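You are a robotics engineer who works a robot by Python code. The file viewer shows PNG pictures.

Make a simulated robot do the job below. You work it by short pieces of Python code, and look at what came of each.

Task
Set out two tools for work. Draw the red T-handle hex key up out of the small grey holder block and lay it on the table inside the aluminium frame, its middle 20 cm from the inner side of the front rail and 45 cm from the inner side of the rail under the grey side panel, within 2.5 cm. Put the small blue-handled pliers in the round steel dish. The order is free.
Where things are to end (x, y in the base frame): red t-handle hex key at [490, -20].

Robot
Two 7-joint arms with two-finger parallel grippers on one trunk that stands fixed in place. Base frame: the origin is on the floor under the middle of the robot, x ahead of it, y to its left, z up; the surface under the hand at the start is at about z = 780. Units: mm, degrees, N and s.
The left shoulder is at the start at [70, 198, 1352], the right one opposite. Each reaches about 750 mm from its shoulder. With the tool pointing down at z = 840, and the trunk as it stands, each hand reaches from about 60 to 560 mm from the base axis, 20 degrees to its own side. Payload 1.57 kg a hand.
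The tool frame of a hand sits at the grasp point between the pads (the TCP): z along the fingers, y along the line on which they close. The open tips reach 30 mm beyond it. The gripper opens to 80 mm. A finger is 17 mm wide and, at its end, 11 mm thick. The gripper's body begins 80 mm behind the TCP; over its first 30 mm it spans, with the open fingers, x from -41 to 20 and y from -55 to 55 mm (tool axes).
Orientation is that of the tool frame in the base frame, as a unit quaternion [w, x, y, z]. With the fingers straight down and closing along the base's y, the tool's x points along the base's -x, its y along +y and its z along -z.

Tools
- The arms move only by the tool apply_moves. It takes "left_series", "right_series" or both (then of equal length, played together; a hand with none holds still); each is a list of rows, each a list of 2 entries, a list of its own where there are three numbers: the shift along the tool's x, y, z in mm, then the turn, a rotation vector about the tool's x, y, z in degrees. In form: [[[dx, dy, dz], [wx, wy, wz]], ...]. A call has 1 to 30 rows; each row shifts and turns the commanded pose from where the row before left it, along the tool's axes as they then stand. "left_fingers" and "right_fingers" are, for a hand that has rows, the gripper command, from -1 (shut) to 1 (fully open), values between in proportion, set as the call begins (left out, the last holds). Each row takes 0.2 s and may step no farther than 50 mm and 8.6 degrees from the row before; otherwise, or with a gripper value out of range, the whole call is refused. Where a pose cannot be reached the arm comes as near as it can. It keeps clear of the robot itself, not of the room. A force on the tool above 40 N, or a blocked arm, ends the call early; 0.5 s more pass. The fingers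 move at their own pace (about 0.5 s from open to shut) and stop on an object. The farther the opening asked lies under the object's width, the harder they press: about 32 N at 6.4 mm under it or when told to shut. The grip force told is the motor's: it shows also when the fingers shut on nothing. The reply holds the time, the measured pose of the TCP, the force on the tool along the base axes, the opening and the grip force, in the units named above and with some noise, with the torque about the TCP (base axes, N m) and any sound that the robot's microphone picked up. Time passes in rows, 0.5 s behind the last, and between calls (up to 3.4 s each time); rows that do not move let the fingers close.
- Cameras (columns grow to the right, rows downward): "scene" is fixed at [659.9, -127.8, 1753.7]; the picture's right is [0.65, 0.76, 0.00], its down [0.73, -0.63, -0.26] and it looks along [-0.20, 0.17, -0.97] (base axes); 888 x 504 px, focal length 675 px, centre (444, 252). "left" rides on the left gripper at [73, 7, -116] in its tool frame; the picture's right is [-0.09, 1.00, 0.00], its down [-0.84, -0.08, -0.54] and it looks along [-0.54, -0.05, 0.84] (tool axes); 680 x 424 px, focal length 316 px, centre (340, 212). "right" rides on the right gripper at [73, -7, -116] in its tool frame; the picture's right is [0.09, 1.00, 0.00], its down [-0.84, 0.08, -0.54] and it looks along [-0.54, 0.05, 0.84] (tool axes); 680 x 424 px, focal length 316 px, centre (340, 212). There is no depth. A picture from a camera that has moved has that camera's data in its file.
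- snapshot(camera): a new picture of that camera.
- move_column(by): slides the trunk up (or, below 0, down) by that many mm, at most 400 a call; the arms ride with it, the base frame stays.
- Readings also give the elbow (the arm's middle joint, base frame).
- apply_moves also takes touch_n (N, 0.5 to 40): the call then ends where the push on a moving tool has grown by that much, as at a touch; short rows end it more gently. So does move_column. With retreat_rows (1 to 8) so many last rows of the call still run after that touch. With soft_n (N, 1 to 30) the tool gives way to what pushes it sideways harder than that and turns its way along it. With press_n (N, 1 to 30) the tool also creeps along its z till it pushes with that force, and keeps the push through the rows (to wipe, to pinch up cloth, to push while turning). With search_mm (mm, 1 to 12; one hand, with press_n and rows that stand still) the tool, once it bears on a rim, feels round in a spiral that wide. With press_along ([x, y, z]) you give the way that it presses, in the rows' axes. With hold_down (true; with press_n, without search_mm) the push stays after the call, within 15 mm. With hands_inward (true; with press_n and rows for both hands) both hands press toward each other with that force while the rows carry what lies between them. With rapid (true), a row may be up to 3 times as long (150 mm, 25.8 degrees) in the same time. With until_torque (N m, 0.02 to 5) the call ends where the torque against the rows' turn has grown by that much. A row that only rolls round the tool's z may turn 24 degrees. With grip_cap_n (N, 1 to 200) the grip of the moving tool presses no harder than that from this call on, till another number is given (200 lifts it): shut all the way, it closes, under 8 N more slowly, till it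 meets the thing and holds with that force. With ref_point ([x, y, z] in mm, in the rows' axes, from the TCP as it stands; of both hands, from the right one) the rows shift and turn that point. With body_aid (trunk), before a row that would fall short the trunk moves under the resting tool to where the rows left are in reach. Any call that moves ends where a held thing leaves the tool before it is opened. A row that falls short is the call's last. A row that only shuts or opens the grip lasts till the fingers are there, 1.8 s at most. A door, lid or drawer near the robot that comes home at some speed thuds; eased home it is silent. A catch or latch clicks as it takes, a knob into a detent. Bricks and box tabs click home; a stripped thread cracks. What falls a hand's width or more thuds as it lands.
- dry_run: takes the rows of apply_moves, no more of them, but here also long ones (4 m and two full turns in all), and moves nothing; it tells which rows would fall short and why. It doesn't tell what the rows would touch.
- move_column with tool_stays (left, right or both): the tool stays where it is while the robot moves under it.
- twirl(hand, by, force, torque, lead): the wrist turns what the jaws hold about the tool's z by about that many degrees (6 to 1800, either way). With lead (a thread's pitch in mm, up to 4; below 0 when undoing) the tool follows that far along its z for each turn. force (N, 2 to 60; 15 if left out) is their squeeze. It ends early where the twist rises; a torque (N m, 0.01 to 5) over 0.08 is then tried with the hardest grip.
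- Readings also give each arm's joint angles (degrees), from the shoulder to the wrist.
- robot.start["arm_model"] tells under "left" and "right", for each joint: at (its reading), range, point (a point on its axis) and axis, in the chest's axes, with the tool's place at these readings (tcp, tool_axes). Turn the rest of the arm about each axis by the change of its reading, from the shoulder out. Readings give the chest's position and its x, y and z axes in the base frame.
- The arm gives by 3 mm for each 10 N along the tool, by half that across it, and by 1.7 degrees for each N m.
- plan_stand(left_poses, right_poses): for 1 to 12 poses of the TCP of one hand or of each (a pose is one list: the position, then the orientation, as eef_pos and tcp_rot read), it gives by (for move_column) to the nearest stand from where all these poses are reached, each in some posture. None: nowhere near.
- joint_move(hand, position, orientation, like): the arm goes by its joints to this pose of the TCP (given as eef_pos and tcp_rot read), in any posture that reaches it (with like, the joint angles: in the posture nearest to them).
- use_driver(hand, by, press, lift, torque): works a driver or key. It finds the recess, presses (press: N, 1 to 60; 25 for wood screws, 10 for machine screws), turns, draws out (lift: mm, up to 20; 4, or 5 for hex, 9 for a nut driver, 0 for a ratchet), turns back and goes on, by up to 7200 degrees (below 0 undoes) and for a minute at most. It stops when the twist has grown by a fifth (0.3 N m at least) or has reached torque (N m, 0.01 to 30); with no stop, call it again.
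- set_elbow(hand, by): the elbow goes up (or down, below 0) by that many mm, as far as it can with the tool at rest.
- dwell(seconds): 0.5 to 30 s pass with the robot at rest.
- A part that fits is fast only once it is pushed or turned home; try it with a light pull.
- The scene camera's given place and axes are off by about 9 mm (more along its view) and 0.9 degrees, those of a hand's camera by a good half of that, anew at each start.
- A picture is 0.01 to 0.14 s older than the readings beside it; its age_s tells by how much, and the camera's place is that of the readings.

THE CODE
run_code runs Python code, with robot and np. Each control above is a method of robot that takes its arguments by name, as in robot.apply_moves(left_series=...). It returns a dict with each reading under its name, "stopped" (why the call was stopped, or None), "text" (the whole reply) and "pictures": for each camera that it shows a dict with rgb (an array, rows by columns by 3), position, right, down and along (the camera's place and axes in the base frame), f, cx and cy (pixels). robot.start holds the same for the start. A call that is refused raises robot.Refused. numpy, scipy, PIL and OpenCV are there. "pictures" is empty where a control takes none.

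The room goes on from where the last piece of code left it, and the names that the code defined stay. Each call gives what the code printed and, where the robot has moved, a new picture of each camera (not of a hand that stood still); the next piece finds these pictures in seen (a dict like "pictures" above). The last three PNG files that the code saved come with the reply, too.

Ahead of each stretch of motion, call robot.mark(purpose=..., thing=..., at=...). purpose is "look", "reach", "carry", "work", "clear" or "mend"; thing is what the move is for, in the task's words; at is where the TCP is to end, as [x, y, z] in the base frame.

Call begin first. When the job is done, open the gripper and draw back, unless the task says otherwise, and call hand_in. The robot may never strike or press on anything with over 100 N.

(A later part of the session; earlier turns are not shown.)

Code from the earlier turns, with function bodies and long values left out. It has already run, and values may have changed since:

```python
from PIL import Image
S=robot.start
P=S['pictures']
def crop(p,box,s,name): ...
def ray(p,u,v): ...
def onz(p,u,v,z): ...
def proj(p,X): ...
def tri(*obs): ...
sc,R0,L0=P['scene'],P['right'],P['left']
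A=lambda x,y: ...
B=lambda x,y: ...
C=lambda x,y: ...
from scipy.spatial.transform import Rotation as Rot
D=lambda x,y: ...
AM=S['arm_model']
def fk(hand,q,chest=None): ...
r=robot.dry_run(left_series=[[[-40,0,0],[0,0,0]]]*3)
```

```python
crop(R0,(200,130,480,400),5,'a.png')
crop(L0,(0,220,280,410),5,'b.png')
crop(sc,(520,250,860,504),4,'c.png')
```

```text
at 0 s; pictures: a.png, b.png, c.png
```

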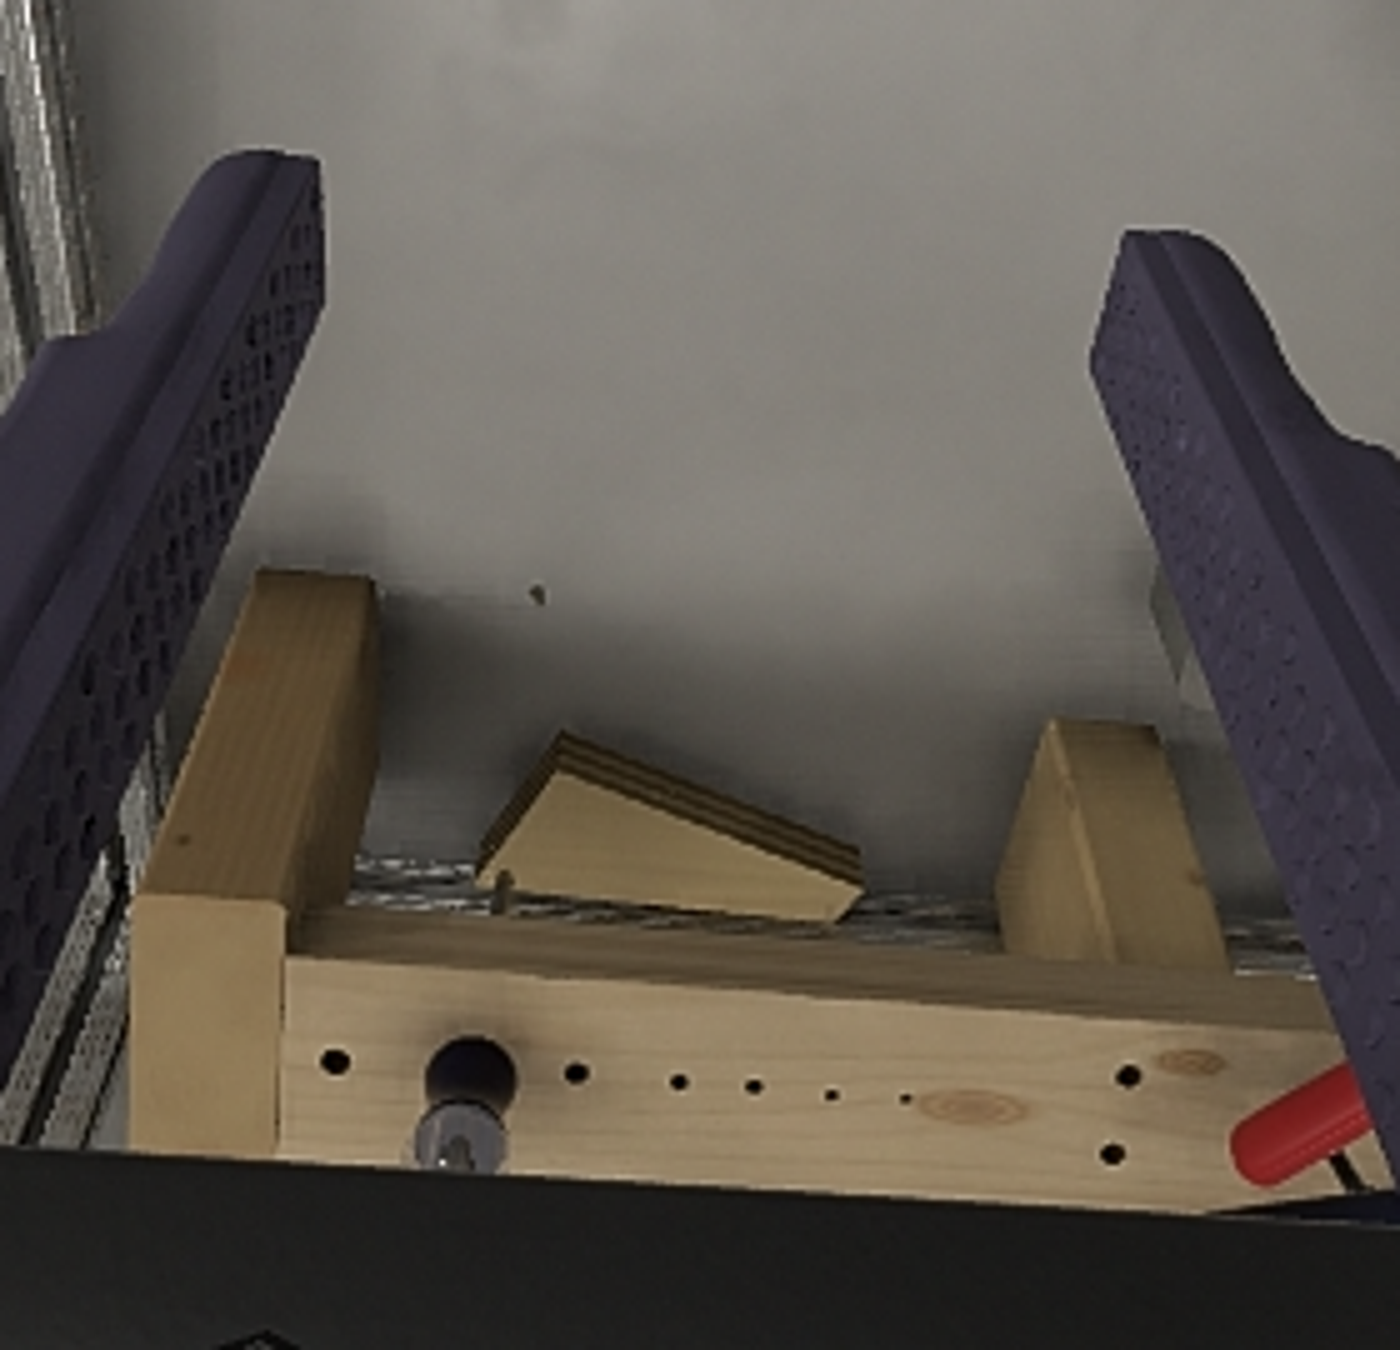

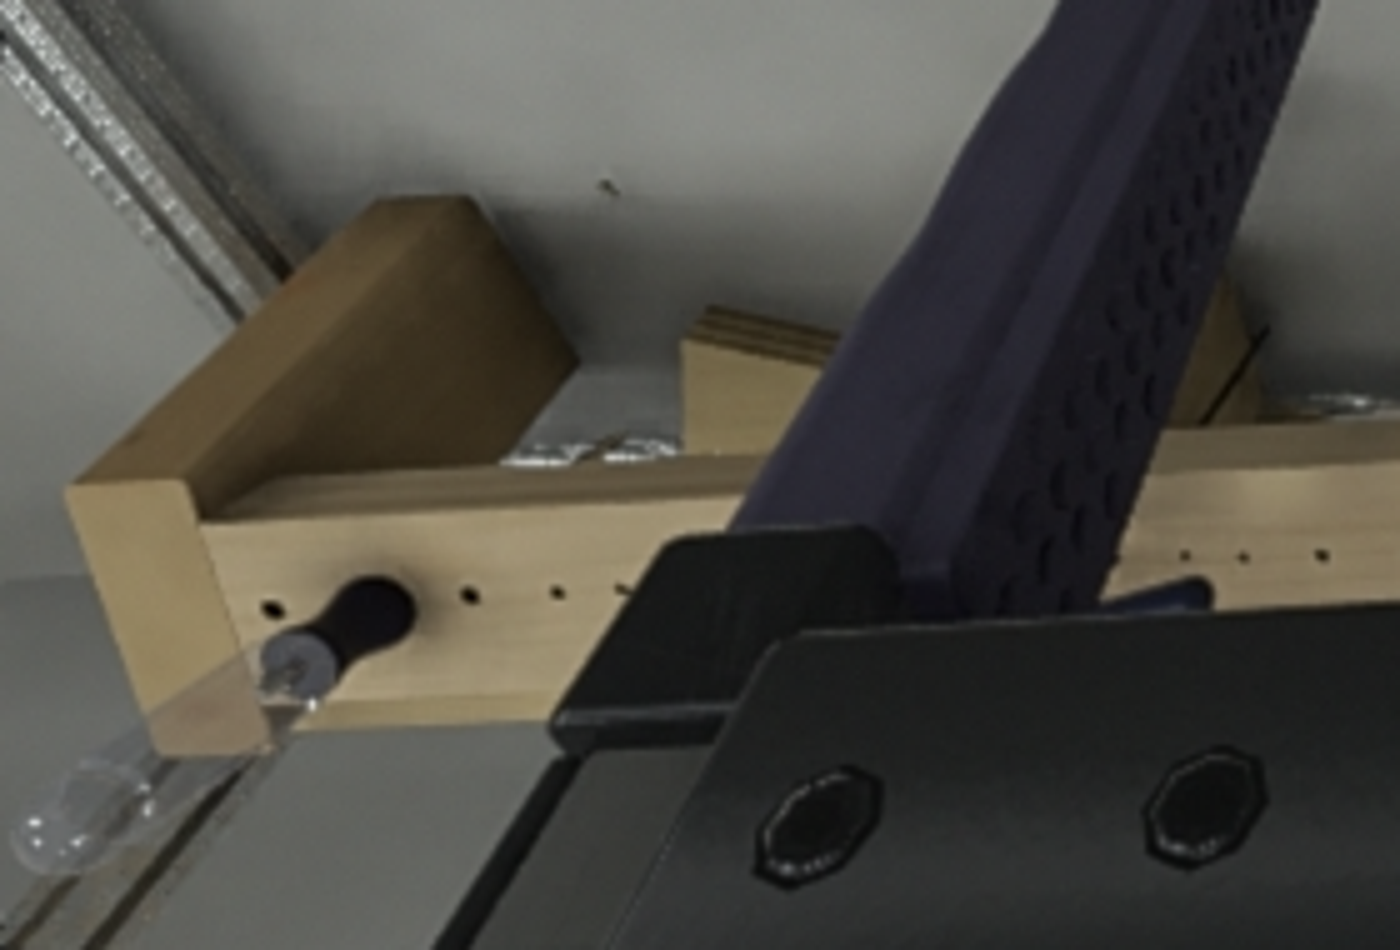

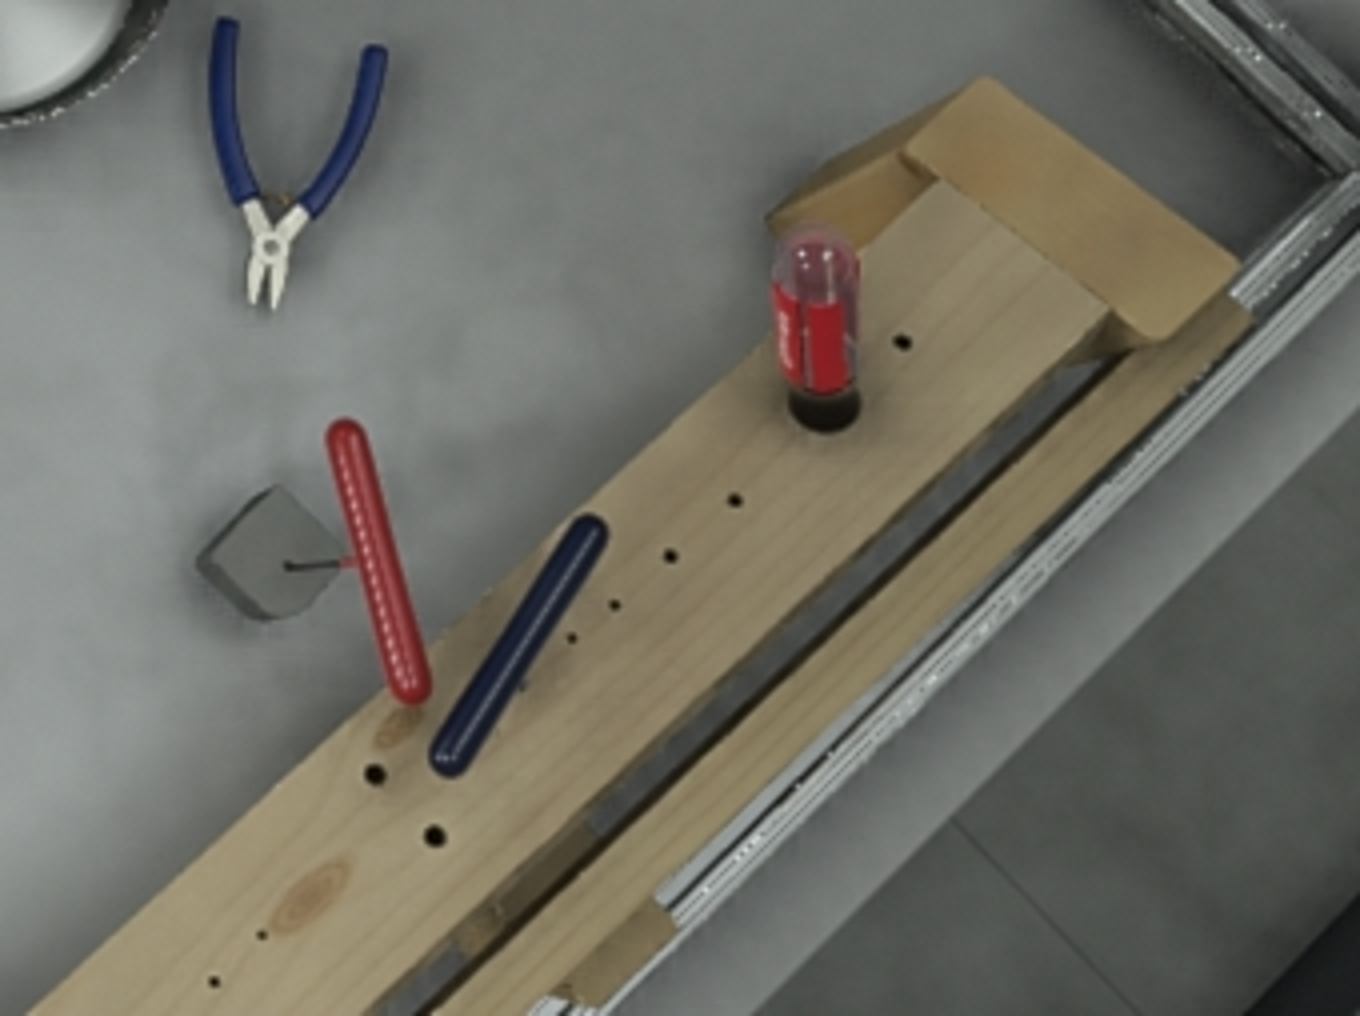

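```python
from scipy.optimize import least_squares
def q2R(q): return Rot.from_quat([q[1],q[2],q[3],q[0]]).as_matrix()
def R2q(Rm):
    x,y,z,w=Rot.from_matrix(Rm).as_quat(); return [float(w),float(x),float(y),float(z)]
sc['cam']='scene';R0['cam']='right';L0['cam']='left'
CAL={'scene':np.zeros(6),'left':np.zeros(6),'right':np.zeros(6)}
def cor(p,cal=None):
    e=(cal or CAL)[p['cam']]
    M=np.array([p['right'],p['down'],p['along']]).T
    M2=M@Rot.from_rotvec(np.radians(e[3:])).as_matrix()
    q=dict(p);q['position']=p['position']+M@e[:3];q['right'],q['down'],q['along']=M2.T
    return q
E=lambda x,y:(R0,200+x/5,130+y/5)
F=lambda x,y:(L0,x/5,220+y/5)
G=lambda x,y:(sc,520+x/4,250+y/4)
PT={ # name: (obs list, plane tag)
'h1':([A(183,128),C(596,192)],'pl'),
'h2':([A(370,162),B(708,235),C(708,294)],'pl'),
'spring':([A(252,350),B(505,263),C(540,352)],'pl'),
'pivot':([A(239,408),B(454,286)],'pl2'),
'dish':([(sc,512.3,237.3),(R0,563,101),(L0,236,91.5)],'dish'),
'ho1':([G(375,774),E(1128,1076)],'rack'),
'ho2':([G(434,836),E(1112,1154)],'rack'),
'ho3':([G(262,935),E(906,1099)],'rack'),
'ho4':([G(214,982),E(832,1095)],'rack'),
'ho5':([E(679,1082),F(558,593)],'rack'),
'ho6':([E(576,1073),F(471,596)],'rack'),
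'ho7':([E(335,1061),F(273,609)],'rack'),
'ho8':([G(572,638),F(1185,555)],'rack'),
'ho9':([G(615,605),F(1244,557)],'rack'),
'ho10':([G(670,556),F(1322,555)],'rack'),
'ho11':([G(735,500),C(571,922)],'rack'),
'ho12':([G(902,342),B(714,893),C(776,911)],'rack'),
'speck':([E(537,595),F(609,187)],'tab'),
'ply':([E(563,731),F(710,306)],'tab'),
'ply2':([E(558,770),F(684,340)],None),
'rc1':([E(287,955),F(203,520)],'rack'),
'rc2':([G(938,178),B(886,829),C(918,831)],'rack'),
'rc3':([G(767,218),B(677,528),C(897,568)],'tab'),
}
KN=[] # known points: (X, obs, sigma px)
def toolpt(rd,h,v): return np.array(rd[h+'_eef_pos'])+q2R(rd[h+'_tcp_rot'])@np.array(v,float)
for h,p in (('right',R0),('left',L0)):
    for y in (-40,40): print(h,[proj(p,toolpt(S,h,[x,y,30])) for x in (8.5,0,-8.5)])
im=Image.new('RGB',(1400,800))
for i,p in enumerate((R0,L0)):
    im.paste(Image.fromarray(p['rgb']).crop((230,145,463,211)).resize((1398,396),Image.BICUBIC),(0,400*i))
im.save('a.png')
crop(sc,(560,0,720,140),7,'b.png')
for h in ('left','right'):
    for y in (-51,-40,40,51): print(h,y,[proj(sc,toolpt(S,h,[x,y,30])) for x in (8.5,0,-8.5)])
```

```text
right [array([262.9, 155.5]), array([263.6, 171. ]), array([264.2, 185.6])]
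right [array([421.1, 169.1]), array([417.4, 183.8]), array([413.8, 197.8])]
left [array([256.5, 169.2]), array([260.3, 184.2]), array([264. , 198.3])]
left [array([416.8, 155.5]), array([416.1, 171.3]), array([415.5, 186.1])]
left -51 [array([569.2, 112.4]), array([574.4, 117.7]), array([579.7, 122.9])]
left -40 [array([576.3, 106.7]), array([581.5, 111.9]), array([586.7, 117.1])]
left 40 [array([626.6,  65.4]), array([631.8,  70.4]), array([637.1,  75.5])]
left 51 [array([633.4,  59.9]), array([638.6,  64.9]), array([643.8,  69.9])]
right -51 [array([306.8, 345.4]), array([311.6, 351.3]), array([316.4, 357.3])]
right -40 [array([314.8, 338.8]), array([319.6, 344.7]), array([324.4, 350.7])]
right 40 [array([371.8, 291.6]), array([376.7, 297.4]), array([381.6, 303.1])]
right 51 [array([379.5, 285.3]), array([384.4, 291. ]), array([389.2, 296.7])]
at 0 s; pictures: a.png, b.png
```

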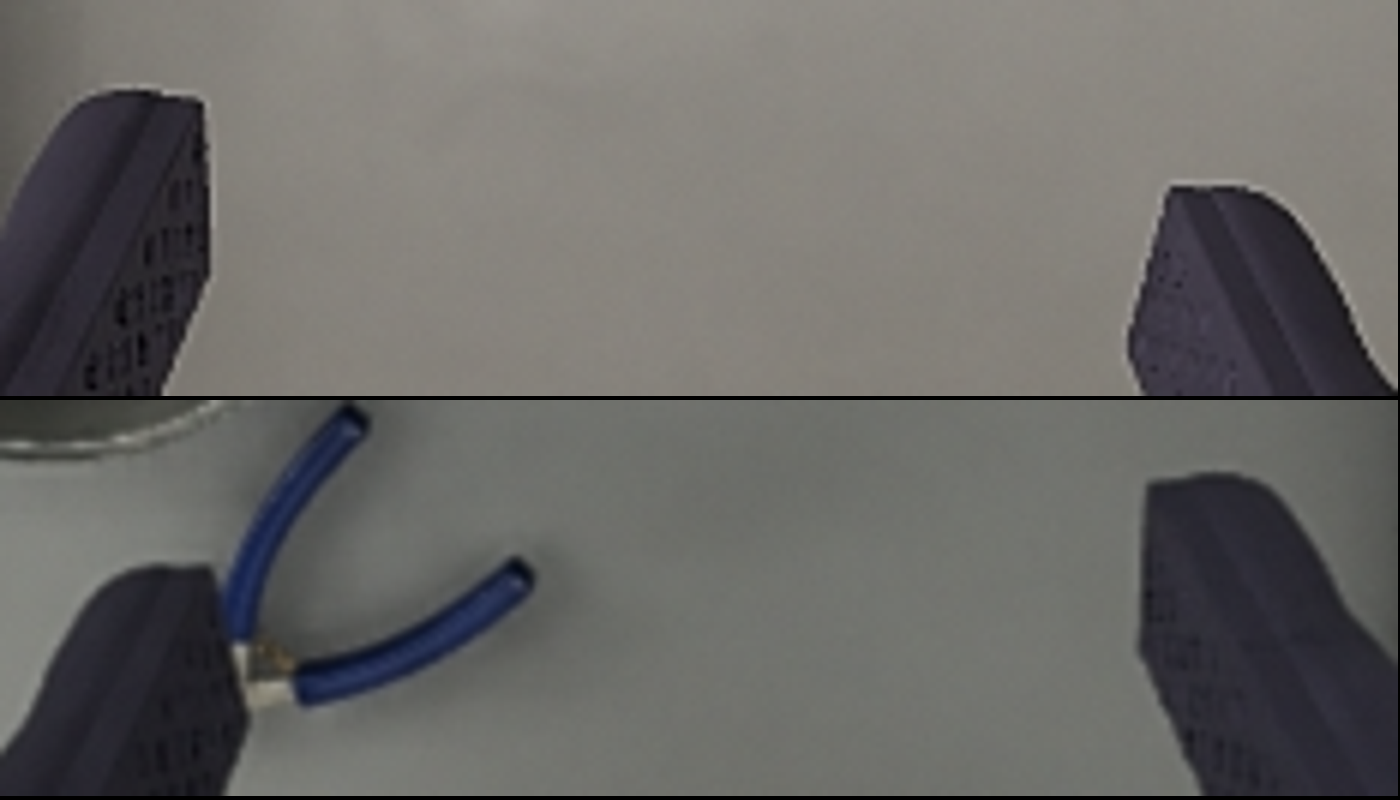

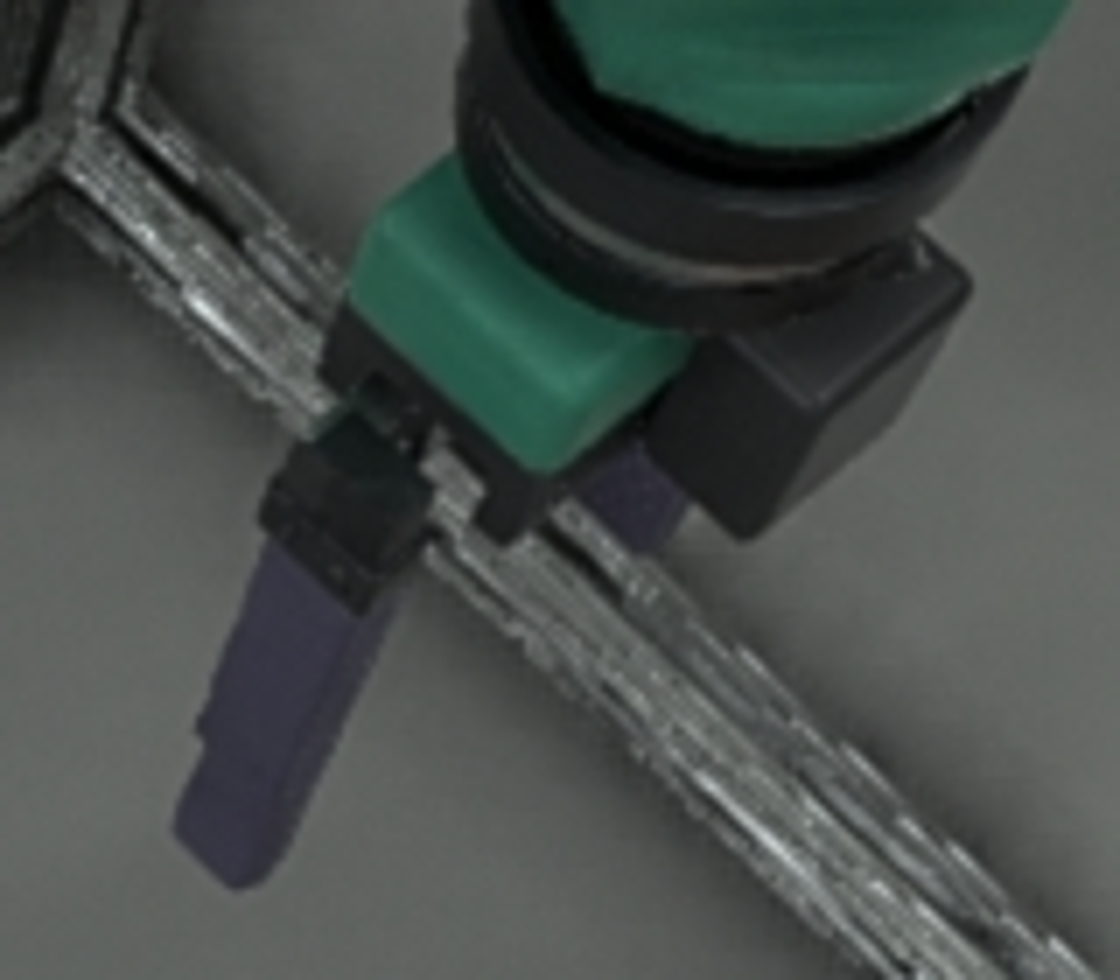

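```python
Rr=lambda x,y:(R0,230+x/6,145+y/6)
Ll=lambda x,y:(L0,230+x/6,145+(y-400)/6)
KN=[]
w=8.3
for v,o in [([w,-40,30],Rr(204,100)),([-w,-40,30],Rr(211,277)),([w,40,30],Rr(1169,187)),([-w,40,30],Rr(1127,350))]: KN.append((toolpt(S,'right',v),o,0.8))
for v,o in [([w,-40,30],Ll(212,568)),([w,40,30],Ll(1147,482)),([-w,40,30],Ll(1139,655))]: KN.append((toolpt(S,'left',v),o,0.8))
KN.append((toolpt(S,'left',[-w,-40,30]),Ll(250,725),1.2))
KN.append((toolpt(S,'left',[-w,40,30]),(sc,652.1,79.6),1.0))
KN.append((toolpt(S,'left',[-w,-46,30]),(sc,594.3,127.1),2.0))
def BA(tabz=780,tabs=4,verbose=True):
    global CAL,XP,ZP
    names=list(PT);tags=sorted({t for _,t in PT.values() if t})
    X0=[tri(*[(cor(p),u,v) for p,u,v in PT[n][0]])[0] for n in names]
    z0=[np.mean([x[2] for x,n in zip(X0,names) if PT[n][1]==t]) for t in tags]
    cams=['scene','left','right']
    x0=np.concatenate([CAL[c] for c in cams]+[z0]+X0)
    sig={'scene':np.array([6,6,10,.6,.6,.6]),'left':np.array([3,3,4,.35,.35,.35]),'right':np.array([3,3,4,.35,.35,.35])}
    def res(x):
        cal={c:x[6*i:6*i+6] for i,c in enumerate(cams)};z=dict(zip(tags,x[18:18+len(tags)]));X=x[18+len(tags):].reshape(-1,3)
        cache={}
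        def cp(p):
            if id(p) not in cache: cache[id(p)]=cor(p,cal)
            return cache[id(p)]
        r=[cal[c]/sig[c] for c in cams]
        for n,Xi in zip(names,X):
            for p,u,v in PT[n][0]: r.append((proj(cp(p),Xi)-[u,v])/0.6)
            if PT[n][1]: r.append([(Xi[2]-z[PT[n][1]])/0.8])
        for Xk,(p,u,v),s in KN: r.append((proj(cp(p),Xk)-[u,v])/s)
        r.append([(z['tab']-tabz)/tabs,(z['dish']-z['tab']-2)/1.5,(z['pl']-z['tab']-5)/2,(z['pl2']-z['tab']-8)/2])
        return np.concatenate(r)
    s=least_squares(res,x0,loss='soft_l1')
    x=s.x;CAL={c:x[6*i:6*i+6] for i,c in enumerate(cams)};ZP=dict(zip(tags,x[18:18+len(tags)]));XP=dict(zip(names,x[18+len(tags):].reshape(-1,3)))
    print({c:np.round(v,2).tolist() for c,v in CAL.items()},{k:round(v,1) for k,v in ZP.items()},s.cost)
    if verbose:
        for n in names: print(n,XP[n],[proj(cor(p),XP[n])-[u,v] for p,u,v in PT[n][0]])
        print([proj(cor(p),Xk)-[u,v] for Xk,(p,u,v),s in KN])
BA()
def cz(o,z): return onz(cor(o[0]),o[1],o[2],z)
def ct(*obs): return tri(*[(cor(p),u,v) for p,u,v in obs])
print('red end', ct(A(414,955),B(212,880)))
for z in (800,810,820,830): print(z,cz(A(260,807),z))
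for z in (920,930,940,950,960): print(z,cz(A(373,802),z),cz(A(332,647),z),cz(A(414,955),z))
```

```text
{'scene': [-1.74, -2.66, 1.46, 0.41, -1.18, 0.55], 'left': [-2.21, -0.01, -4.38, 0.28, -0.39, 0.3], 'right': [-1.42, -4.88, 2.79, -0.53, 0.08, -0.19]} {'dish': np.float64(790.7), 'pl': np.float64(788.1), 'pl2': np.float64(790.5), 'rack': np.float64(920.0), 'tab': np.float64(783.0)} 41.465809850345494
h1 [574.3 175.4 788. ] [array([ 0.2, -0. ]), array([-0.2, -0.1])]
h2 [617.6 209.  787.9] [array([-0.1, -0.1]), array([0.1, 0. ]), array([-0. ,  0.2])]
spring [635.  143.4 788.3] [array([-0.2, -0. ]), array([-0.2, -0.1]), array([0.4, 0.1])]
pivot [645.  128.3 790.5] [array([-0.1,  0. ]), array([0.1, 0.1])]
dish [492.7 123.6 791.2] [array([1.2, 0.1]), array([-0.3, -0.4]), array([ 0. , -0.2])]
ho1 [779.8   6.3 919. ] [array([-0.5,  0. ]), array([0.3, 1.1])]
ho2 [803.8   7.1 921.1] [array([0.2, 0.2]), array([ 0., -2.])]
ho3 [790.6 -50.  920.2] [array([0. , 0.1]), array([ 0. , -0.1])]
ho4 [790.8 -69.3 920.2] [array([ 0.1, -0. ]), array([-0.1, -0.1])]
ho5 [ 789.3 -109.   920.2] [array([-0.1,  0. ]), array([ 0.1, -0.1])]
ho6 [ 788.3 -135.3  920.1] [array([-0.1,  0.1]), array([ 0.1, -0.2])]
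ho7 [ 788.2 -196.2  920.5] [array([-0.2, -0.1]), array([ 0.3, -0.2])]
ho8 [790.5  78.4 919.9] [array([-0.1, -0. ]), array([0.1, 0.2])]
ho9 [792.3  95.1 920. ] [array([ 0., -0.]), array([-0., -0.])]
ho10 [793.1 117.8 920.2] [array([0. , 0.1]), array([ 0. , -0.1])]
ho11 [794.3 144.4 920.3] [array([-0.1,  0.1]), array([ 0.2, -0.1])]
ho12 [794.7 217.8 920.4] [array([-0.,  0.]), array([-0.2, -0. ]), array([ 0.2, -0.2])]
speck [ 747.9 -158.4  782.8] [array([0.2, 0. ]), array([-0.2,  0.1])]
ply [ 806.4 -147.5  782.8] [array([0.1, 0.3]), array([-0.2, -0.2])]
ply2 [ 807.  -148.1  799.4] [array([-0. ,  0.1]), array([ 0. , -0.1])]
rc1 [ 758.4 -207.6  912.6] [array([0.5, 0.1]), array([-0.8,  0.5])]
rc2 [768.  268.8 912.2] [array([ 0. , -0.5]), array([0. , 0.7]), array([-0.5,  0.1])]
rc3 [755.  271.4 783.1] [array([-0.3,  0.1]), array([-0.1, -0.1]), array([0.5, 0.3])]
[array([ 0. , -0.1]), array([ 0. , -0.1]), array([ 0.2, -0.4]), array([-0.4,  0.4]), array([-0.2, -0.2]), array([-0.2, -0.1]), array([-0. ,  0.1]), array([0.4, 1.1]), array([-0.2, -0.1]), array([ 3.4, -1.8])]
red end (array([765. ,  28.7, 945.3]), [array([ 0.2, -0.5]), array([-0.6,  0. ])])
800 [728.9  52.2 800. ]
810 [728.2  50.3 810. ]
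820 [727.4  48.4 820. ]
830 [726.7  46.5 830. ]
920 [736.8  50.9 920. ] [703.9  69.6 920. ] [768.6  32.9 920. ]
930 [735.8  48.7 930. ] [703.3  67.3 930. ] [767.3  31.  930. ]
940 [734.9  46.6 940. ] [702.7  64.9 940. ] [765.9  29.1 940. ]
950 [733.9  44.5 950. ] [702.2  62.5 950. ] [764.6  27.1 950. ]
960 [733.   42.3 960. ] [701.6  60.2 960. ] [763.2  25.2 960. ]
at 0 s; pictures: none, as the robot has not moved
```

```python
for n in ('ho1','ho2','rc1','rc2'): PT[n]=(PT[n][0],None)
KN.pop()
BA(verbose=False)
for n in ('h1','h2','spring','pivot','dish','ho1','ho2','rc1','rc2','rc3','speck'): print(n,XP[n])
print('red end', ct(A(414,955),B(212,880)))
for z in (800,810,820,830): print(z,cz(A(260,807),z))
for z in (930,940,950,960): print(z,cz(A(373,802),z),cz(A(332,647),z),cz(A(414,955),z))
print('blue end',ct(A(636,765),F(1195,593)))
# dish rim
def circ(p,pts,z):
    X=np.array([onz(cor(p),u,v,z)[:2] for u,v in pts]);Am=np.c_[2*X,np.ones(len(X))];s=np.linalg.lstsq(Am,(X**2).sum(1),rcond=None)[0]
    return s[:2],round(np.sqrt(s[2]+s[:2]@s[:2]),1)
rs=[(150+x/2,y/2) for x,y in [(624,463),(727,365),(832,463),(727,565)]]
rl=[(x/2,y/2) for x,y in [(323,150),(425,46),(582,195),(475,310)]]
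for z in (820,830,840,850): print(z,circ(sc,rs,z),circ(L0,rl,z))
print(circ(L0,[(x/2,y/2) for x,y in [(366,160),(450,68),(569,190),(485,280)]],790))
print('block',[cz(A(*c),782) for c in [(147,803),(225,873)]],[cz(A(*c),820) for c in [(167,803),(245,708),(265,870),(340,790)]])
print('rails', cz(D(135,625),782),cz(D(838,72),782),cz(D(1400,590),782),cz(D(838,52),802),cz(D(1412,588),802))
```

```text
{'scene': [-3.4, -3.57, 0.88, 0.28, -1.05, 0.44], 'left': [-2.43, -0.35, -4.4, 0.16, -0.31, 0.23], 'right': [-1.08, -5.4, 2.73, -0.72, -0.04, -0.23]} {'dish': np.float64(789.9), 'pl': np.float64(787.3), 'pl2': np.float64(789.8), 'rack': np.float64(920.5), 'tab': np.float64(782.3)} 14.874511825773748
h1 [575.5 175.4 787.3]
h2 [618.8 209.2 787.1]
spring [636.4 143.5 787.5]
pivot [646.4 128.4 789.7]
dish [493.7 123.4 790.4]
ho1 [781.8   6.9 916.9]
ho2 [804.2   6.4 924.7]
rc1 [ 762.  -209.3  910.7]
rc2 [769.5 269.7 911.1]
rc3 [756.6 272.  782.4]
speck [ 750.1 -159.   782.1]
red end (array([766.1,  28.8, 945.4]), [array([ 0.2, -0.6]), array([-0.7,  0. ])])
800 [730.5  52.2 800. ]
810 [729.7  50.3 810. ]
820 [728.9  48.4 820. ]
830 [728.1  46.6 830. ]
930 [737.   48.7 930. ] [704.3  67.2 930. ] [768.5  31.  930. ]
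940 [736.   46.6 940. ] [703.7  64.9 940. ] [767.1  29.1 940. ]
950 [735.   44.5 950. ] [703.1  62.5 950. ] [765.7  27.2 950. ]
960 [734.   42.3 960. ] [702.5  60.1 960. ] [764.3  25.2 960. ]
blue end (array([768.9,  96.4, 949.8]), [array([-0.2,  0. ]), array([0.1, 0.1])])
820 (array([492.5, 122.1]), np.float64(75.2)) (array([492.7, 122. ]), np.float64(74.7))
830 (array([494.3, 119.4]), np.float64(74.4)) (array([490.9, 125.7]), np.float64(72.8))
840 (array([496. , 116.7]), np.float64(73.6)) (array([489. , 129.4]), np.float64(70.9))
850 (array([497.7, 114.1]), np.float64(72.8)) (array([487.2, 133. ]), np.float64(68.9))
(array([493.8, 121.2]), np.float64(63.4))
block [array([710.3,  32.5, 782. ]), array([738.5,  35.6, 782. ])] [array([711.7,  30.3, 820. ]), array([707.2,  63.9, 820. ]), array([741.7,  37.8, 820. ]), array([739.8,  67.9, 820. ])]
rails [ 291.1 -278.1  782. ] [299.2 425.  782. ] [878.  432.8 782. ] [293.4 426.2 802. ] [878.1 428.7 802. ]
at 0 s; pictures: none, as the robot has not moved
```

```python
import cv2
from PIL import ImageDraw
def ortho(p,c,ex,ey,hw,hh,s,grid=10):
    # plane through c, picture right=ex, picture up=ey
    q=cor(p);a=(np.arange(2*hw*s)+.5)/s-hw;b=hh-(np.arange(2*hh*s)+.5)/s
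    X=np.array(c,float)+a[None,:,None]*np.array(ex)+b[:,None,None]*np.array(ey)
    r=X-q['position'];z=r@q['along']
    u=q['cx']+q['f']*(r@q['right'])/z-.5;v=q['cy']+q['f']*(r@q['down'])/z-.5
    im=Image.fromarray(cv2.remap(np.asarray(p['rgb']),u.astype('f'),v.astype('f'),cv2.INTER_CUBIC));d=ImageDraw.Draw(im,'RGBA')
    for g in range(-(hw//grid)*grid,hw+1,grid):
        d.line([((g+hw)*s,0),((g+hw)*s,2*hh*s)],fill=(255,255,0,150 if g==0 else 50));d.text(((g+hw)*s+2,2),str(g),fill=(255,255,0,255))
    for g in range(-(hh//grid)*grid,hh+1,grid):
        d.line([(0,(hh-g)*s),(2*hw*s,(hh-g)*s)],fill=(255,255,0,150 if g==0 else 50));d.text((2,(hh-g)*s+2),str(g),fill=(255,255,0,255))
    return im
unit=lambda v:np.array(v,float)/np.linalg.norm(v)
Z=np.array([0,0,1.])
ax=XP['pivot']-(XP['h1']+XP['h2'])/2;ax[2]=0;ax=unit(ax);print(ax*100,np.degrees(np.arctan2(ax[1],ax[0])))
ortho(sc,[*XP['pivot'][:2],787.5],ax,np.cross(Z,ax),100,70,6).save('a.png')
def frame(y,z):
    z=unit(z);y=unit(y-z*(np.dot(y,z)));return np.array([np.cross(y,z),y,z]).T
def dirv(a): return np.array([np.cos(np.radians(a)),np.sin(np.radians(a)),0])
def rv(a,deg): return Rot.from_rotvec(unit(a)*np.radians(deg)).as_matrix()
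t=np.radians(14)
Rp=frame(np.cross(Z,ax),ax*np.sin(t)-Z*np.cos(t))
gp=np.array([*(XP['pivot']-ax*35)[:2],785])
LP=[list(gp-Rp[:,2]*30)+R2q(Rp),list(np.array([494,122,793])-Rp[:,2]*30)+R2q(Rp)]
hd=unit([-63,35.5,0]);n=np.cross(hd,Z);print('n',n*100)
Kc=np.array([735.5,45.5,945.5])
for psi in (40,45,50):
    Rk=frame(Z,dirv(psi));gk=Kc+hd*19
    tk=gk-Rk[:,2]*20
    M=rv(Z,-np.degrees(np.arctan2(n[1],n[0])))@rv(hd,90)
    Kf=np.array([562,-20,790]);tf=Kf+M@(tk-Kc);Rf=M@Rk
    print(psi,tk,tf,Rf[:,2]*100,M@-Z)
    print(robot.plan_stand(left_poses=LP,right_poses=[list(tk)+R2q(Rk),list(tf)+R2q(Rf)])['text'])
print(robot.plan_stand(left_poses=LP)['text'])
```

```text
[ 61.  -79.2   0. ] -52.40179009972054
n [49.1 87.1 -0. ]
40 [703.6  42.  945.5] [562.    6.  808.7] [ -0.  -35.2 -93.6] [-1. -0.  0.]
by: None
45 [704.8  40.7 945.5] [562.    4.4 809.3] [ -0.  -26.9 -96.3] [-1. -0.  0.]
by: None
50 [706.1  39.5 945.5] [562.    2.7 809.7] [ -0.  -18.4 -98.3] [-1. -0.  0.]
by: None
by: -300.0
at 0 s; pictures: scene, a.png
```

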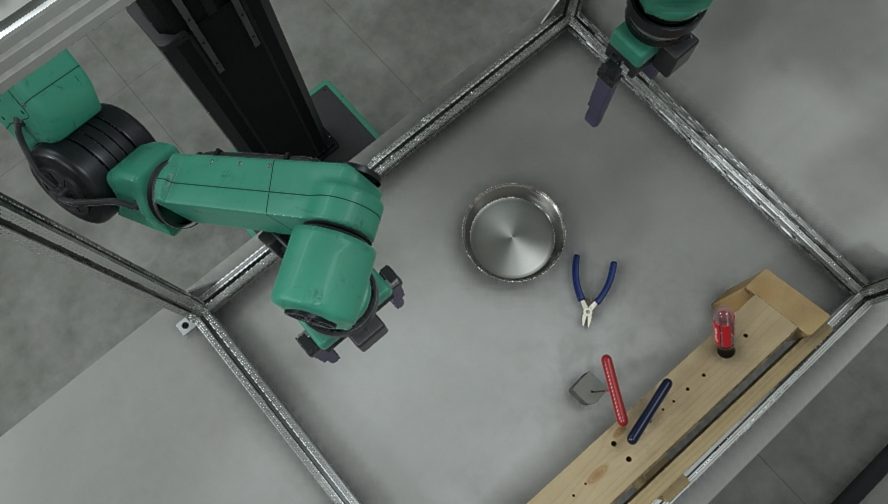

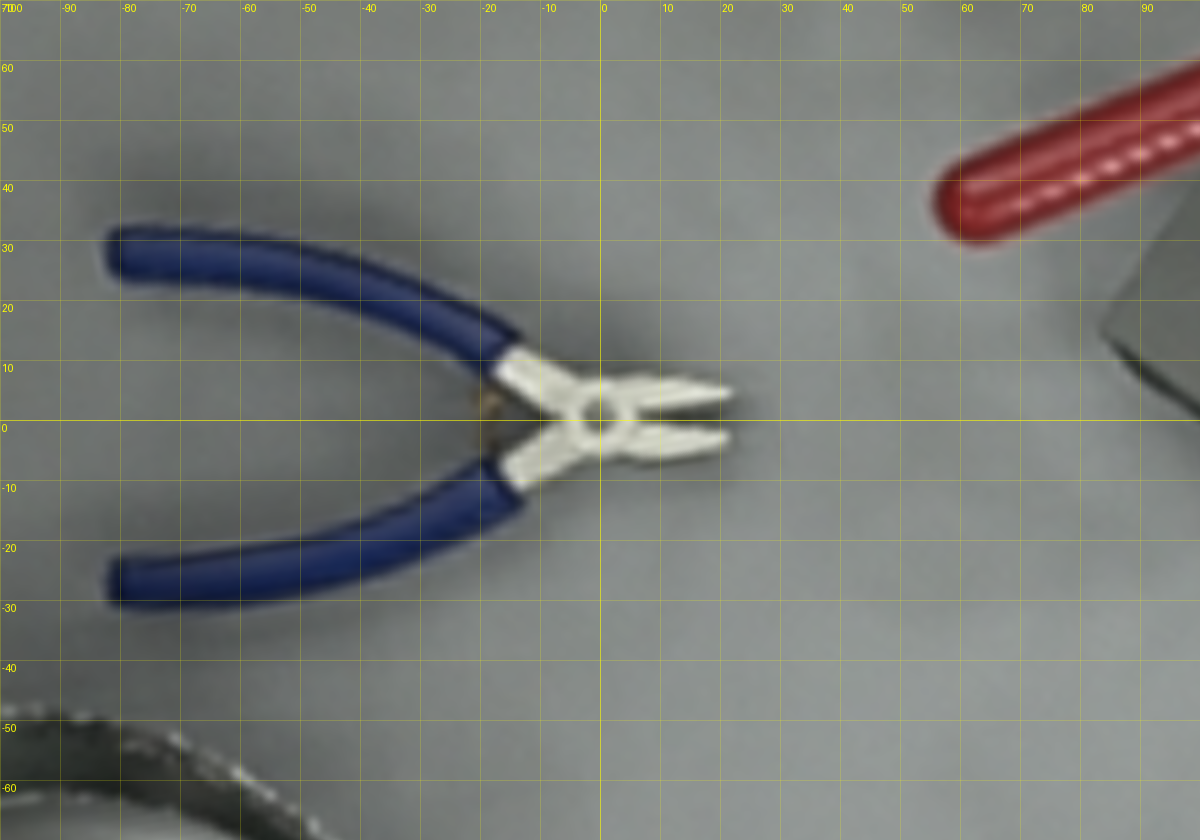

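```python
def ps(**k):
    try: return robot.plan_stand(**k)['text']
    except robot.Refused as e: return 'REF '+str(e)
for tl in (10,14,18,22,26,30):
    t=np.radians(tl);Rp=frame(np.cross(Z,ax),ax*np.sin(t)-Z*np.cos(t))
    print(tl,ps(left_poses=[list(gp-Rp[:,2]*30)+R2q(Rp)]),ps(left_poses=[list(np.array([494,122,793])-Rp[:,2]*30)+R2q(Rp)]),gp-Rp[:,2]*243)
for psi in (30,35,40,45,50):
    Rk=frame(Z,dirv(psi));gk=Kc+hd*19
    tk=gk-Rk[:,2]*20
    M=rv(Z,-np.degrees(np.arctan2(n[1],n[0])))@rv(hd,90)
    Kf=np.array([562,-20,790]);tf=Kf+M@(tk-Kc);Rf=M@Rk
    print(psi,ps(right_poses=[list(tk)+R2q(Rk)]),ps(right_poses=[list(tf)+R2q(Rf)]),tk-213*Rk[:,2],tf-213*Rf[:,2])
print(robot.dry_run(left_series=[[[-10,0,0],[0,0,0]]]*18)['text'])
print(robot.dry_run(right_series=[[[-10,0,0],[0,0,0]]]*18)['text'])
```

```text
10 by: None by: -200.0 [ 599.3  189.6 1024.3]
14 by: -300.0 by: -200.0 [ 589.1  202.7 1020.8]
18 by: -300.0 by: -200.0 [ 579.2  215.6 1016.1]
22 by: -300.0 by: -100.0 [ 569.5  228.3 1010.3]
26 by: -300.0 by: -100.0 [ 560.   240.5 1003.4]
30 by: -300.0 by: -100.0 [550.9 252.4 995.4]
30 by: -400.0 by: None [517.2 -61.7 945.5] [562.  117.6 990.6]
35 by: -400.0 by: None [528.1 -78.8 945.5] [ 562.    99.7 1000.1]
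40 by: -400.0 by: None [540.5 -94.9 945.5] [ 562.    81.  1008.1]
45 by: -400.0 by: None [ 554.2 -109.9  945.5] [ 562.    61.7 1014.4]
50 by: -400.0 by: None [ 569.2 -123.7  945.5] [ 562.    41.9 1019. ]
left hand would fall short: row 13, 14, 15, 16, 17, 18 (row 13: the arm is stretched; short by 11.0 mm and 0.0 degrees; no clear posture reaches the last pose from here; it does with the tool turned by [0.0, -30.0, 0.0] degrees about the base axes; with body_aid the robot looks for a place from which the rows are in reach)
right hand would fall short: row 11, 12, 13, 14, 15, 16, 17, 18 (row 11: the arm is stretched; short by 5.0 mm and 0.0 degrees; no clear posture reaches the last pose from here; with body_aid the robot looks for a place from which the rows are in reach)
at 0 s; pictures: scene
```

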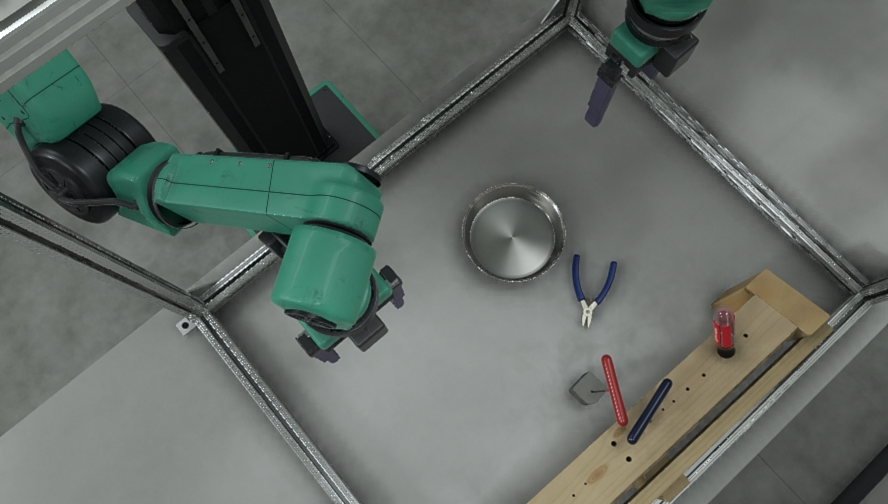

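```python
from scipy.spatial.transform import Slerp
OFF={h:fk(h,AM[h]['at'])[1].T@(np.array(S[h+'_eef_pos'])-fk(h,AM[h]['at'])[0]) for h in AM}
def ik(h,pos,Rm,q0,chest,wq=0.02,elb=None):
    lo,hi=np.array(AM[h]['range']).T
    def res(q):
        p,Rq,pts=fk(h,q,chest)
        r=[p-pos,np.degrees(Rot.from_matrix(Rq@Rm.T).as_rotvec())*3,(q-q0)*wq]
        if elb is not None: r.append([(pts[3][1]-elb)*0.1])
        return np.concatenate(r)
    s=least_squares(res,np.clip(q0,lo+.01,hi-.01),bounds=(lo,hi));p,Rq,pts=fk(h,s.x,chest)
    return s.x,np.linalg.norm(s.fun[:6]),pts
ch=np.array(S['chest position'])+[0,0,-230]
def keyposes(psi,phi,gam,s=20,dep=21):
    Rk=rv(hd,phi)@frame(Z,dirv(psi));tk=Kc+hd*s-Rk[:,2]*dep
    M=rv(Z,gam-np.degrees(np.arctan2(n[1],n[0])))@rv(hd,90)
    Kf=np.array([490,-20,792])+dirv(gam)*70
    return tk,Rk,Kf+M@(tk-Kc),M@Rk
tk,Rk,tf,Rf=keyposes(45,-6,18)
pre=tk-dirv(15)*65
q0=np.array(AM['right']['at'])
# reach pre-grasp gradually
q=q0.copy();Rs=q2R(S['right_tcp_rot']);w0=np.array(S['right_eef_pos'])-[0,0,230]-210*Rs[:,2];w1=pre-210*Rk[:,2]
sl=Slerp([0,1],Rot.from_matrix([Rs,Rk]))
for a in np.linspace(0,1,9):
    Rm=sl(a).as_matrix();q,e,pts=ik('right',w0+(w1-w0)*a+210*Rm[:,2],Rm,q,ch);print(round(a,2),q,round(e,1),pts[3])
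for elb in (-200,-180,-160):
    qq,e,pts=ik('right',pre,Rk,q,ch,elb=elb);print('pre',qq,round(e,1),pts[3],pts[5])
q=ik('right',pre,Rk,q,ch,elb=-190)[0]
for p in (tk,tk+Z*60):
    q,e,pts=ik('right',p,Rk,q,ch);print(q,round(e,1),pts[3])
w0=tk+Z*60-210*Rk[:,2];w1=tf+Z*30-210*Rf[:,2];sl=Slerp([0,1],Rot.from_matrix([Rk,Rf]))
kc_t=Rk.T@(Kc-tk);tip_t=Rk.T@(Kc-Z*160-tk)
for a in np.linspace(0,1,9):
    Rm=sl(a).as_matrix();p=w0+(w1-w0)*a+210*Rm[:,2];q,e,pts=ik('right',p,Rm,q,ch);print(round(a,2),q,round(e,1),pts[3],p+Rm@kc_t,p+Rm@tip_t)
q,e,pts=ik('right',tf,Rf,q,ch);print(q,e,pts[3],pts[5])
```

```text
0.0 [  36.7    8.7  -31.4   87.4   27.1 -114.3   33.9] 0.0 [ 238.1 -221.3  936.3]
0.12 [  34.1    5.2  -27.7   86.9   28.5 -104.6   37.1] 0.0 [ 230.7 -207.8  928.7]
0.25 [ 31.8   1.9 -24.1  86.3  30.  -94.6  39.1] 0.0 [ 223.7 -194.7  922.9]
0.38 [ 29.9  -1.4 -20.6  85.7  31.8 -84.4  40. ] 0.0 [ 217.2 -181.9  918.6]
0.5 [ 28.3  -4.7 -16.9  84.9  34.5 -74.5  39.7] 0.0 [ 211.3 -169.3  915.8]
0.62 [ 26.9  -7.9 -13.1  84.3  38.4 -65.1  38.1] 0.0 [ 206.1 -157.3  914.4]
0.75 [ 25.9 -10.8  -9.1  83.8  44.3 -56.5  34.8] 0.0 [ 201.7 -146.6  913.9]
0.88 [ 25.1 -13.4  -4.8  83.4  52.8 -49.1  29.4] 0.0 [ 198.2 -137.7  914.1]
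1.0 [ 24.6 -15.9   0.3  82.9  64.4 -43.8  21.2] 0.0 [ 195.6 -129.7  915. ]
pre [ 26.4   2.4 -19.6  83.9  77.3 -27.   30.7] 0.0 [ 205.  -199.3  909.8] [ 492.6 -123.8  922.2]
pre [ 25.2  -2.7 -13.9  83.7  73.6 -31.9  28.3] 0.0 [ 200.7 -179.5  907.9] [ 492.6 -123.8  922.2]
pre [ 24.5  -7.9  -8.4  83.4  70.  -36.7  25.6] 0.0 [ 197.7 -159.7  908.7] [ 492.6 -123.8  922.2]
[ 45.7  -7.6  -7.6  51.4  89.2 -33.9   6.6] 0.0 [ 266.4 -161.   969.1]
[ 44.6  -7.9 -10.9  64.2  72.2 -33.   28.5] 0.0 [ 262.9 -158.4  965.4]
0.0 [ 44.6  -7.9 -10.9  64.2  72.2 -33.   28.5] 0.0 [ 262.9 -158.4  965.4] [ 735.5   45.5 1005.5] [735.5  45.5 845.5]
0.12 [ 44.3 -13.9 -10.9  62.1  45.  -33.4  47.8] 0.0 [ 258.3 -132.9  968.3] [740.3  54.4 965.8] [715.   35.1 809. ]
0.25 [ 44.7 -18.9 -10.4  58.1  22.5 -36.9  63.5] 0.0 [ 254.7 -112.1  974.3] [736.6  56.8 927.2] [685.6  21.  779.8]
0.38 [ 45.2 -21.9 -11.5  54.3   5.8 -42.7  77.1] 0.0 [252.5 -99.4 979.6] [724.3  53.7 891.9] [648.5   4.8 759.7]
0.5 [ 45.9 -23.  -15.3  51.5  -4.1 -51.3  88.5] 0.0 [252.1 -93.5 983.3] [703.7  46.3 861.7] [605.  -11.8 749.9]
0.62 [ 47.  -23.  -20.9  49.5  -7.8 -62.3  97.3] 0.0 [253.4 -91.1 986.9] [675.4  35.9 838.4] [556.9 -27.  751.2]
0.75 [ 48.7 -23.  -26.9  47.7  -7.3 -74.5 103.9] 0.0 [255.8 -88.7 992.2] [640.6  23.9 823.5] [506.1 -39.  763.9]
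0.88 [ 51.2 -23.  -33.6  46.   -3.1 -87.4 109.7] 0.0 [259.3 -86.1 999.6] [600.5  12.  817.8] [454.6 -46.4 787.8]
1.0 [  54.5  -23.   -41.3   44.4    4.9 -100.2  115.5] 0.0 [ 263.8  -83.4 1009.6] [556.6   1.6 822. ] [404.4 -47.8 822. ]
[ 53.5 -23.  -43.4  40.1   5.9 -95.1 116.6] 0.00352905624538019 [ 261.1  -82.7 1005.7] [ 509.2   72.5 1013.3]
at 0 s; pictures: none, as the robot has not moved
```

```python
L=lambda v:[round(float(x),2) for x in v]
def show(r,hs=('left','right')):
    print('stopped',r['stopped'],'chest',r.get('chest position'))
    for h in hs: print(h,*[r.get(h+k) for k in ('_eef_pos','_tcp_rot','_contact_force','_wrist_torque','_width','_finger_force','_joint angles','_elbow')])
    ex=[l for l in r['text'].split('\n') if not l.startswith(('left_','right_','chest','trunk','clock'))]
    if ex: print(ex)
robot.mark(purpose='reach',thing='red T-handle hex key',at=L(pre))
r=robot.joint_move(hand='right',position=L(pre+Z*230),orientation=R2q(Rk),like=[25.2,-2.7,-13.9,83.7,73.6,-31.9,28.3])
show(r)
if r['stopped'] is None and np.linalg.norm(np.array(r['right_eef_pos'])-pre-Z*230)<6 and abs(r['left_eef_pos'][2]-1090)<5:
    r=robot.move_column(by=-230);show(r)
```

```text
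stopped stopped (right hand): the arm was blocked; the commanded pose is now the measured one chest [2.8, 2.2, 1351.2]
left [496.9, 259.7, 1090.0] [-0.001, 0.0, 1.0, -0.002] [0.2, 0.6, 0.5] [0.0, 0.0, -0.03] 80.0 0.1 [48.3, 46.7, -45.5, 99.0, 64.1, -104.3, 38.0] [220.9, 366.0, 1242.7]
right [552.8, 6.1, 1059.2] [0.123, -0.031, 0.941, 0.315] [0.4, -1.5, -0.5] [0.06, 0.0, 0.05] 80.0 0.1 [36.5, 11.3, -34.9, 86.4, 52.0, -77.0, 33.4] [234.1, -231.1, 1167.4]
['the right forearm leant on something, up to 29 N', 'stops so far: 1', 'stopped (right hand): the arm was blocked; the commanded pose is now the measured one']
at 2 s; pictures: scene, right
```

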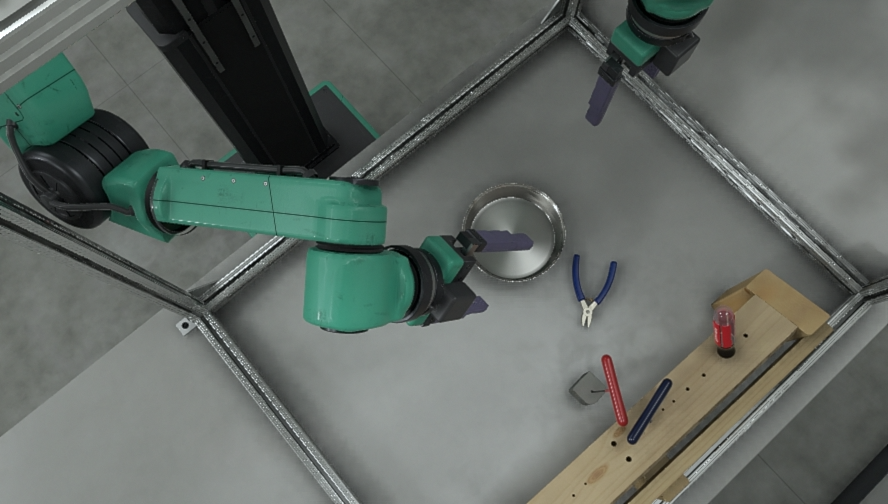

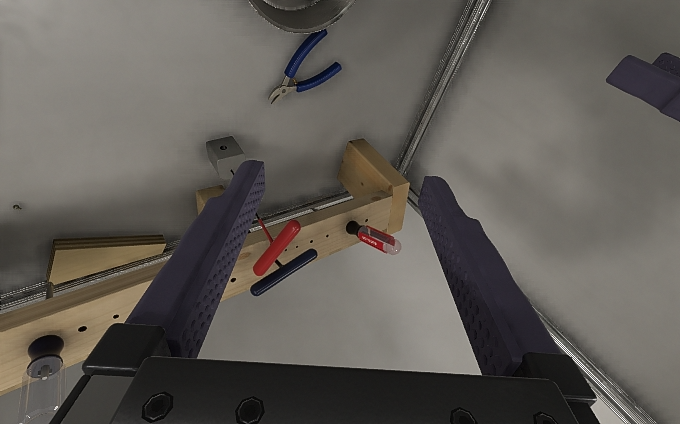

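```python
R1=seen['right'];R1['cam']='right';rd1=r
crop(seen['scene'],(0,60,240,330),5,'a.png')
crop(R1,(180,10,420,310),4,'b.png')
qn=np.array(r['right_joint angles']);p,Rq,pts=fk('right',qn,r['chest position']);print(p,R2q(Rq),pts)
for elb in (-230,-210,-190,-170,-150,-130):
    qq,e,pp=ik('right',p,Rq,qn,r['chest position'],elb=elb);print(qq,round(e,1),pp[3])
print(r['text'])
```

```text
[ 548.6    7.  1060.4] [0.12398808489790636, -0.03131352790331637, 0.9400192317924749, 0.31624399066841247] [[  68.8 -132.2 1351.5]
 [  68.8 -197.  1351.5]
 [ 112.5 -211.7 1292.5]
 [ 234.7 -230.4 1165.6]
 [ 319.  -186.9 1174.7]
 [ 503.8 -119.5 1222. ]
 [ 515.5  -86.3 1179.7]]
[ 36.4  11.2 -34.8  86.4  51.9 -77.1  33.3] 0.0 [ 234.6 -230.  1165.4]
[ 34.2   6.1 -29.1  85.6  46.7 -80.8  30. ] 0.0 [ 229.1 -210.2 1158.4]
[ 32.5   1.1 -23.8  84.7  41.4 -84.1  26.5] 0.0 [ 224.7 -190.4 1154.4]
[ 31.5  -4.  -18.7  83.7  36.1 -86.8  22.9] 0.0 [ 221.1 -170.6 1153.2]
[ 30.9  -9.1 -13.6  82.7  30.6 -89.2  19. ] 0.0 [ 218.3 -150.9 1154.7]
[ 30.9 -14.4  -8.3  81.4  24.8 -91.1  14.9] 0.0 [ 216.3 -131.1 1158.9]
clock: 2.5
left_eef_pos: [496.9, 259.7, 1090.0]
left_tcp_rot: [-0.001, 0.0, 1.0, -0.002]
left_contact_force: [0.2, 0.6, 0.5]
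left_wrist_torque: [0.0, 0.0, -0.03]
left_width: 80.0
left_finger_force: 0.1
left_joint angles: [48.3, 46.7, -45.5, 99.0, 64.1, -104.3, 38.0]
left_elbow: [220.9, 366.0, 1242.7]
right_eef_pos: [552.8, 6.1, 1059.2]
right_tcp_rot: [0.123, -0.031, 0.941, 0.315]
right_contact_force: [0.4, -1.5, -0.5]
right_wrist_torque: [0.06, 0.0, 0.05]
right_width: 80.0
right_finger_force: 0.1
right_joint angles: [36.5, 11.3, -34.9, 86.4, 52.0, -77.0, 33.4]
right_elbow: [234.1, -231.1, 1167.4]
the right forearm leant on something, up to 29 N
trunk travel left (down, up): [-925.0, 15.0]
chest position: [2.8, 2.2, 1351.2]
chest axes: [[1.0, -0.0003, -0.0025], [0.0003, 1.0, -0.0011], [0.0025, 0.0011, 1.0]]
stops so far: 1
stopped (right hand): the arm was blocked; the commanded pose is now the measured one
at 2 s; pictures: a.png, b.png
```

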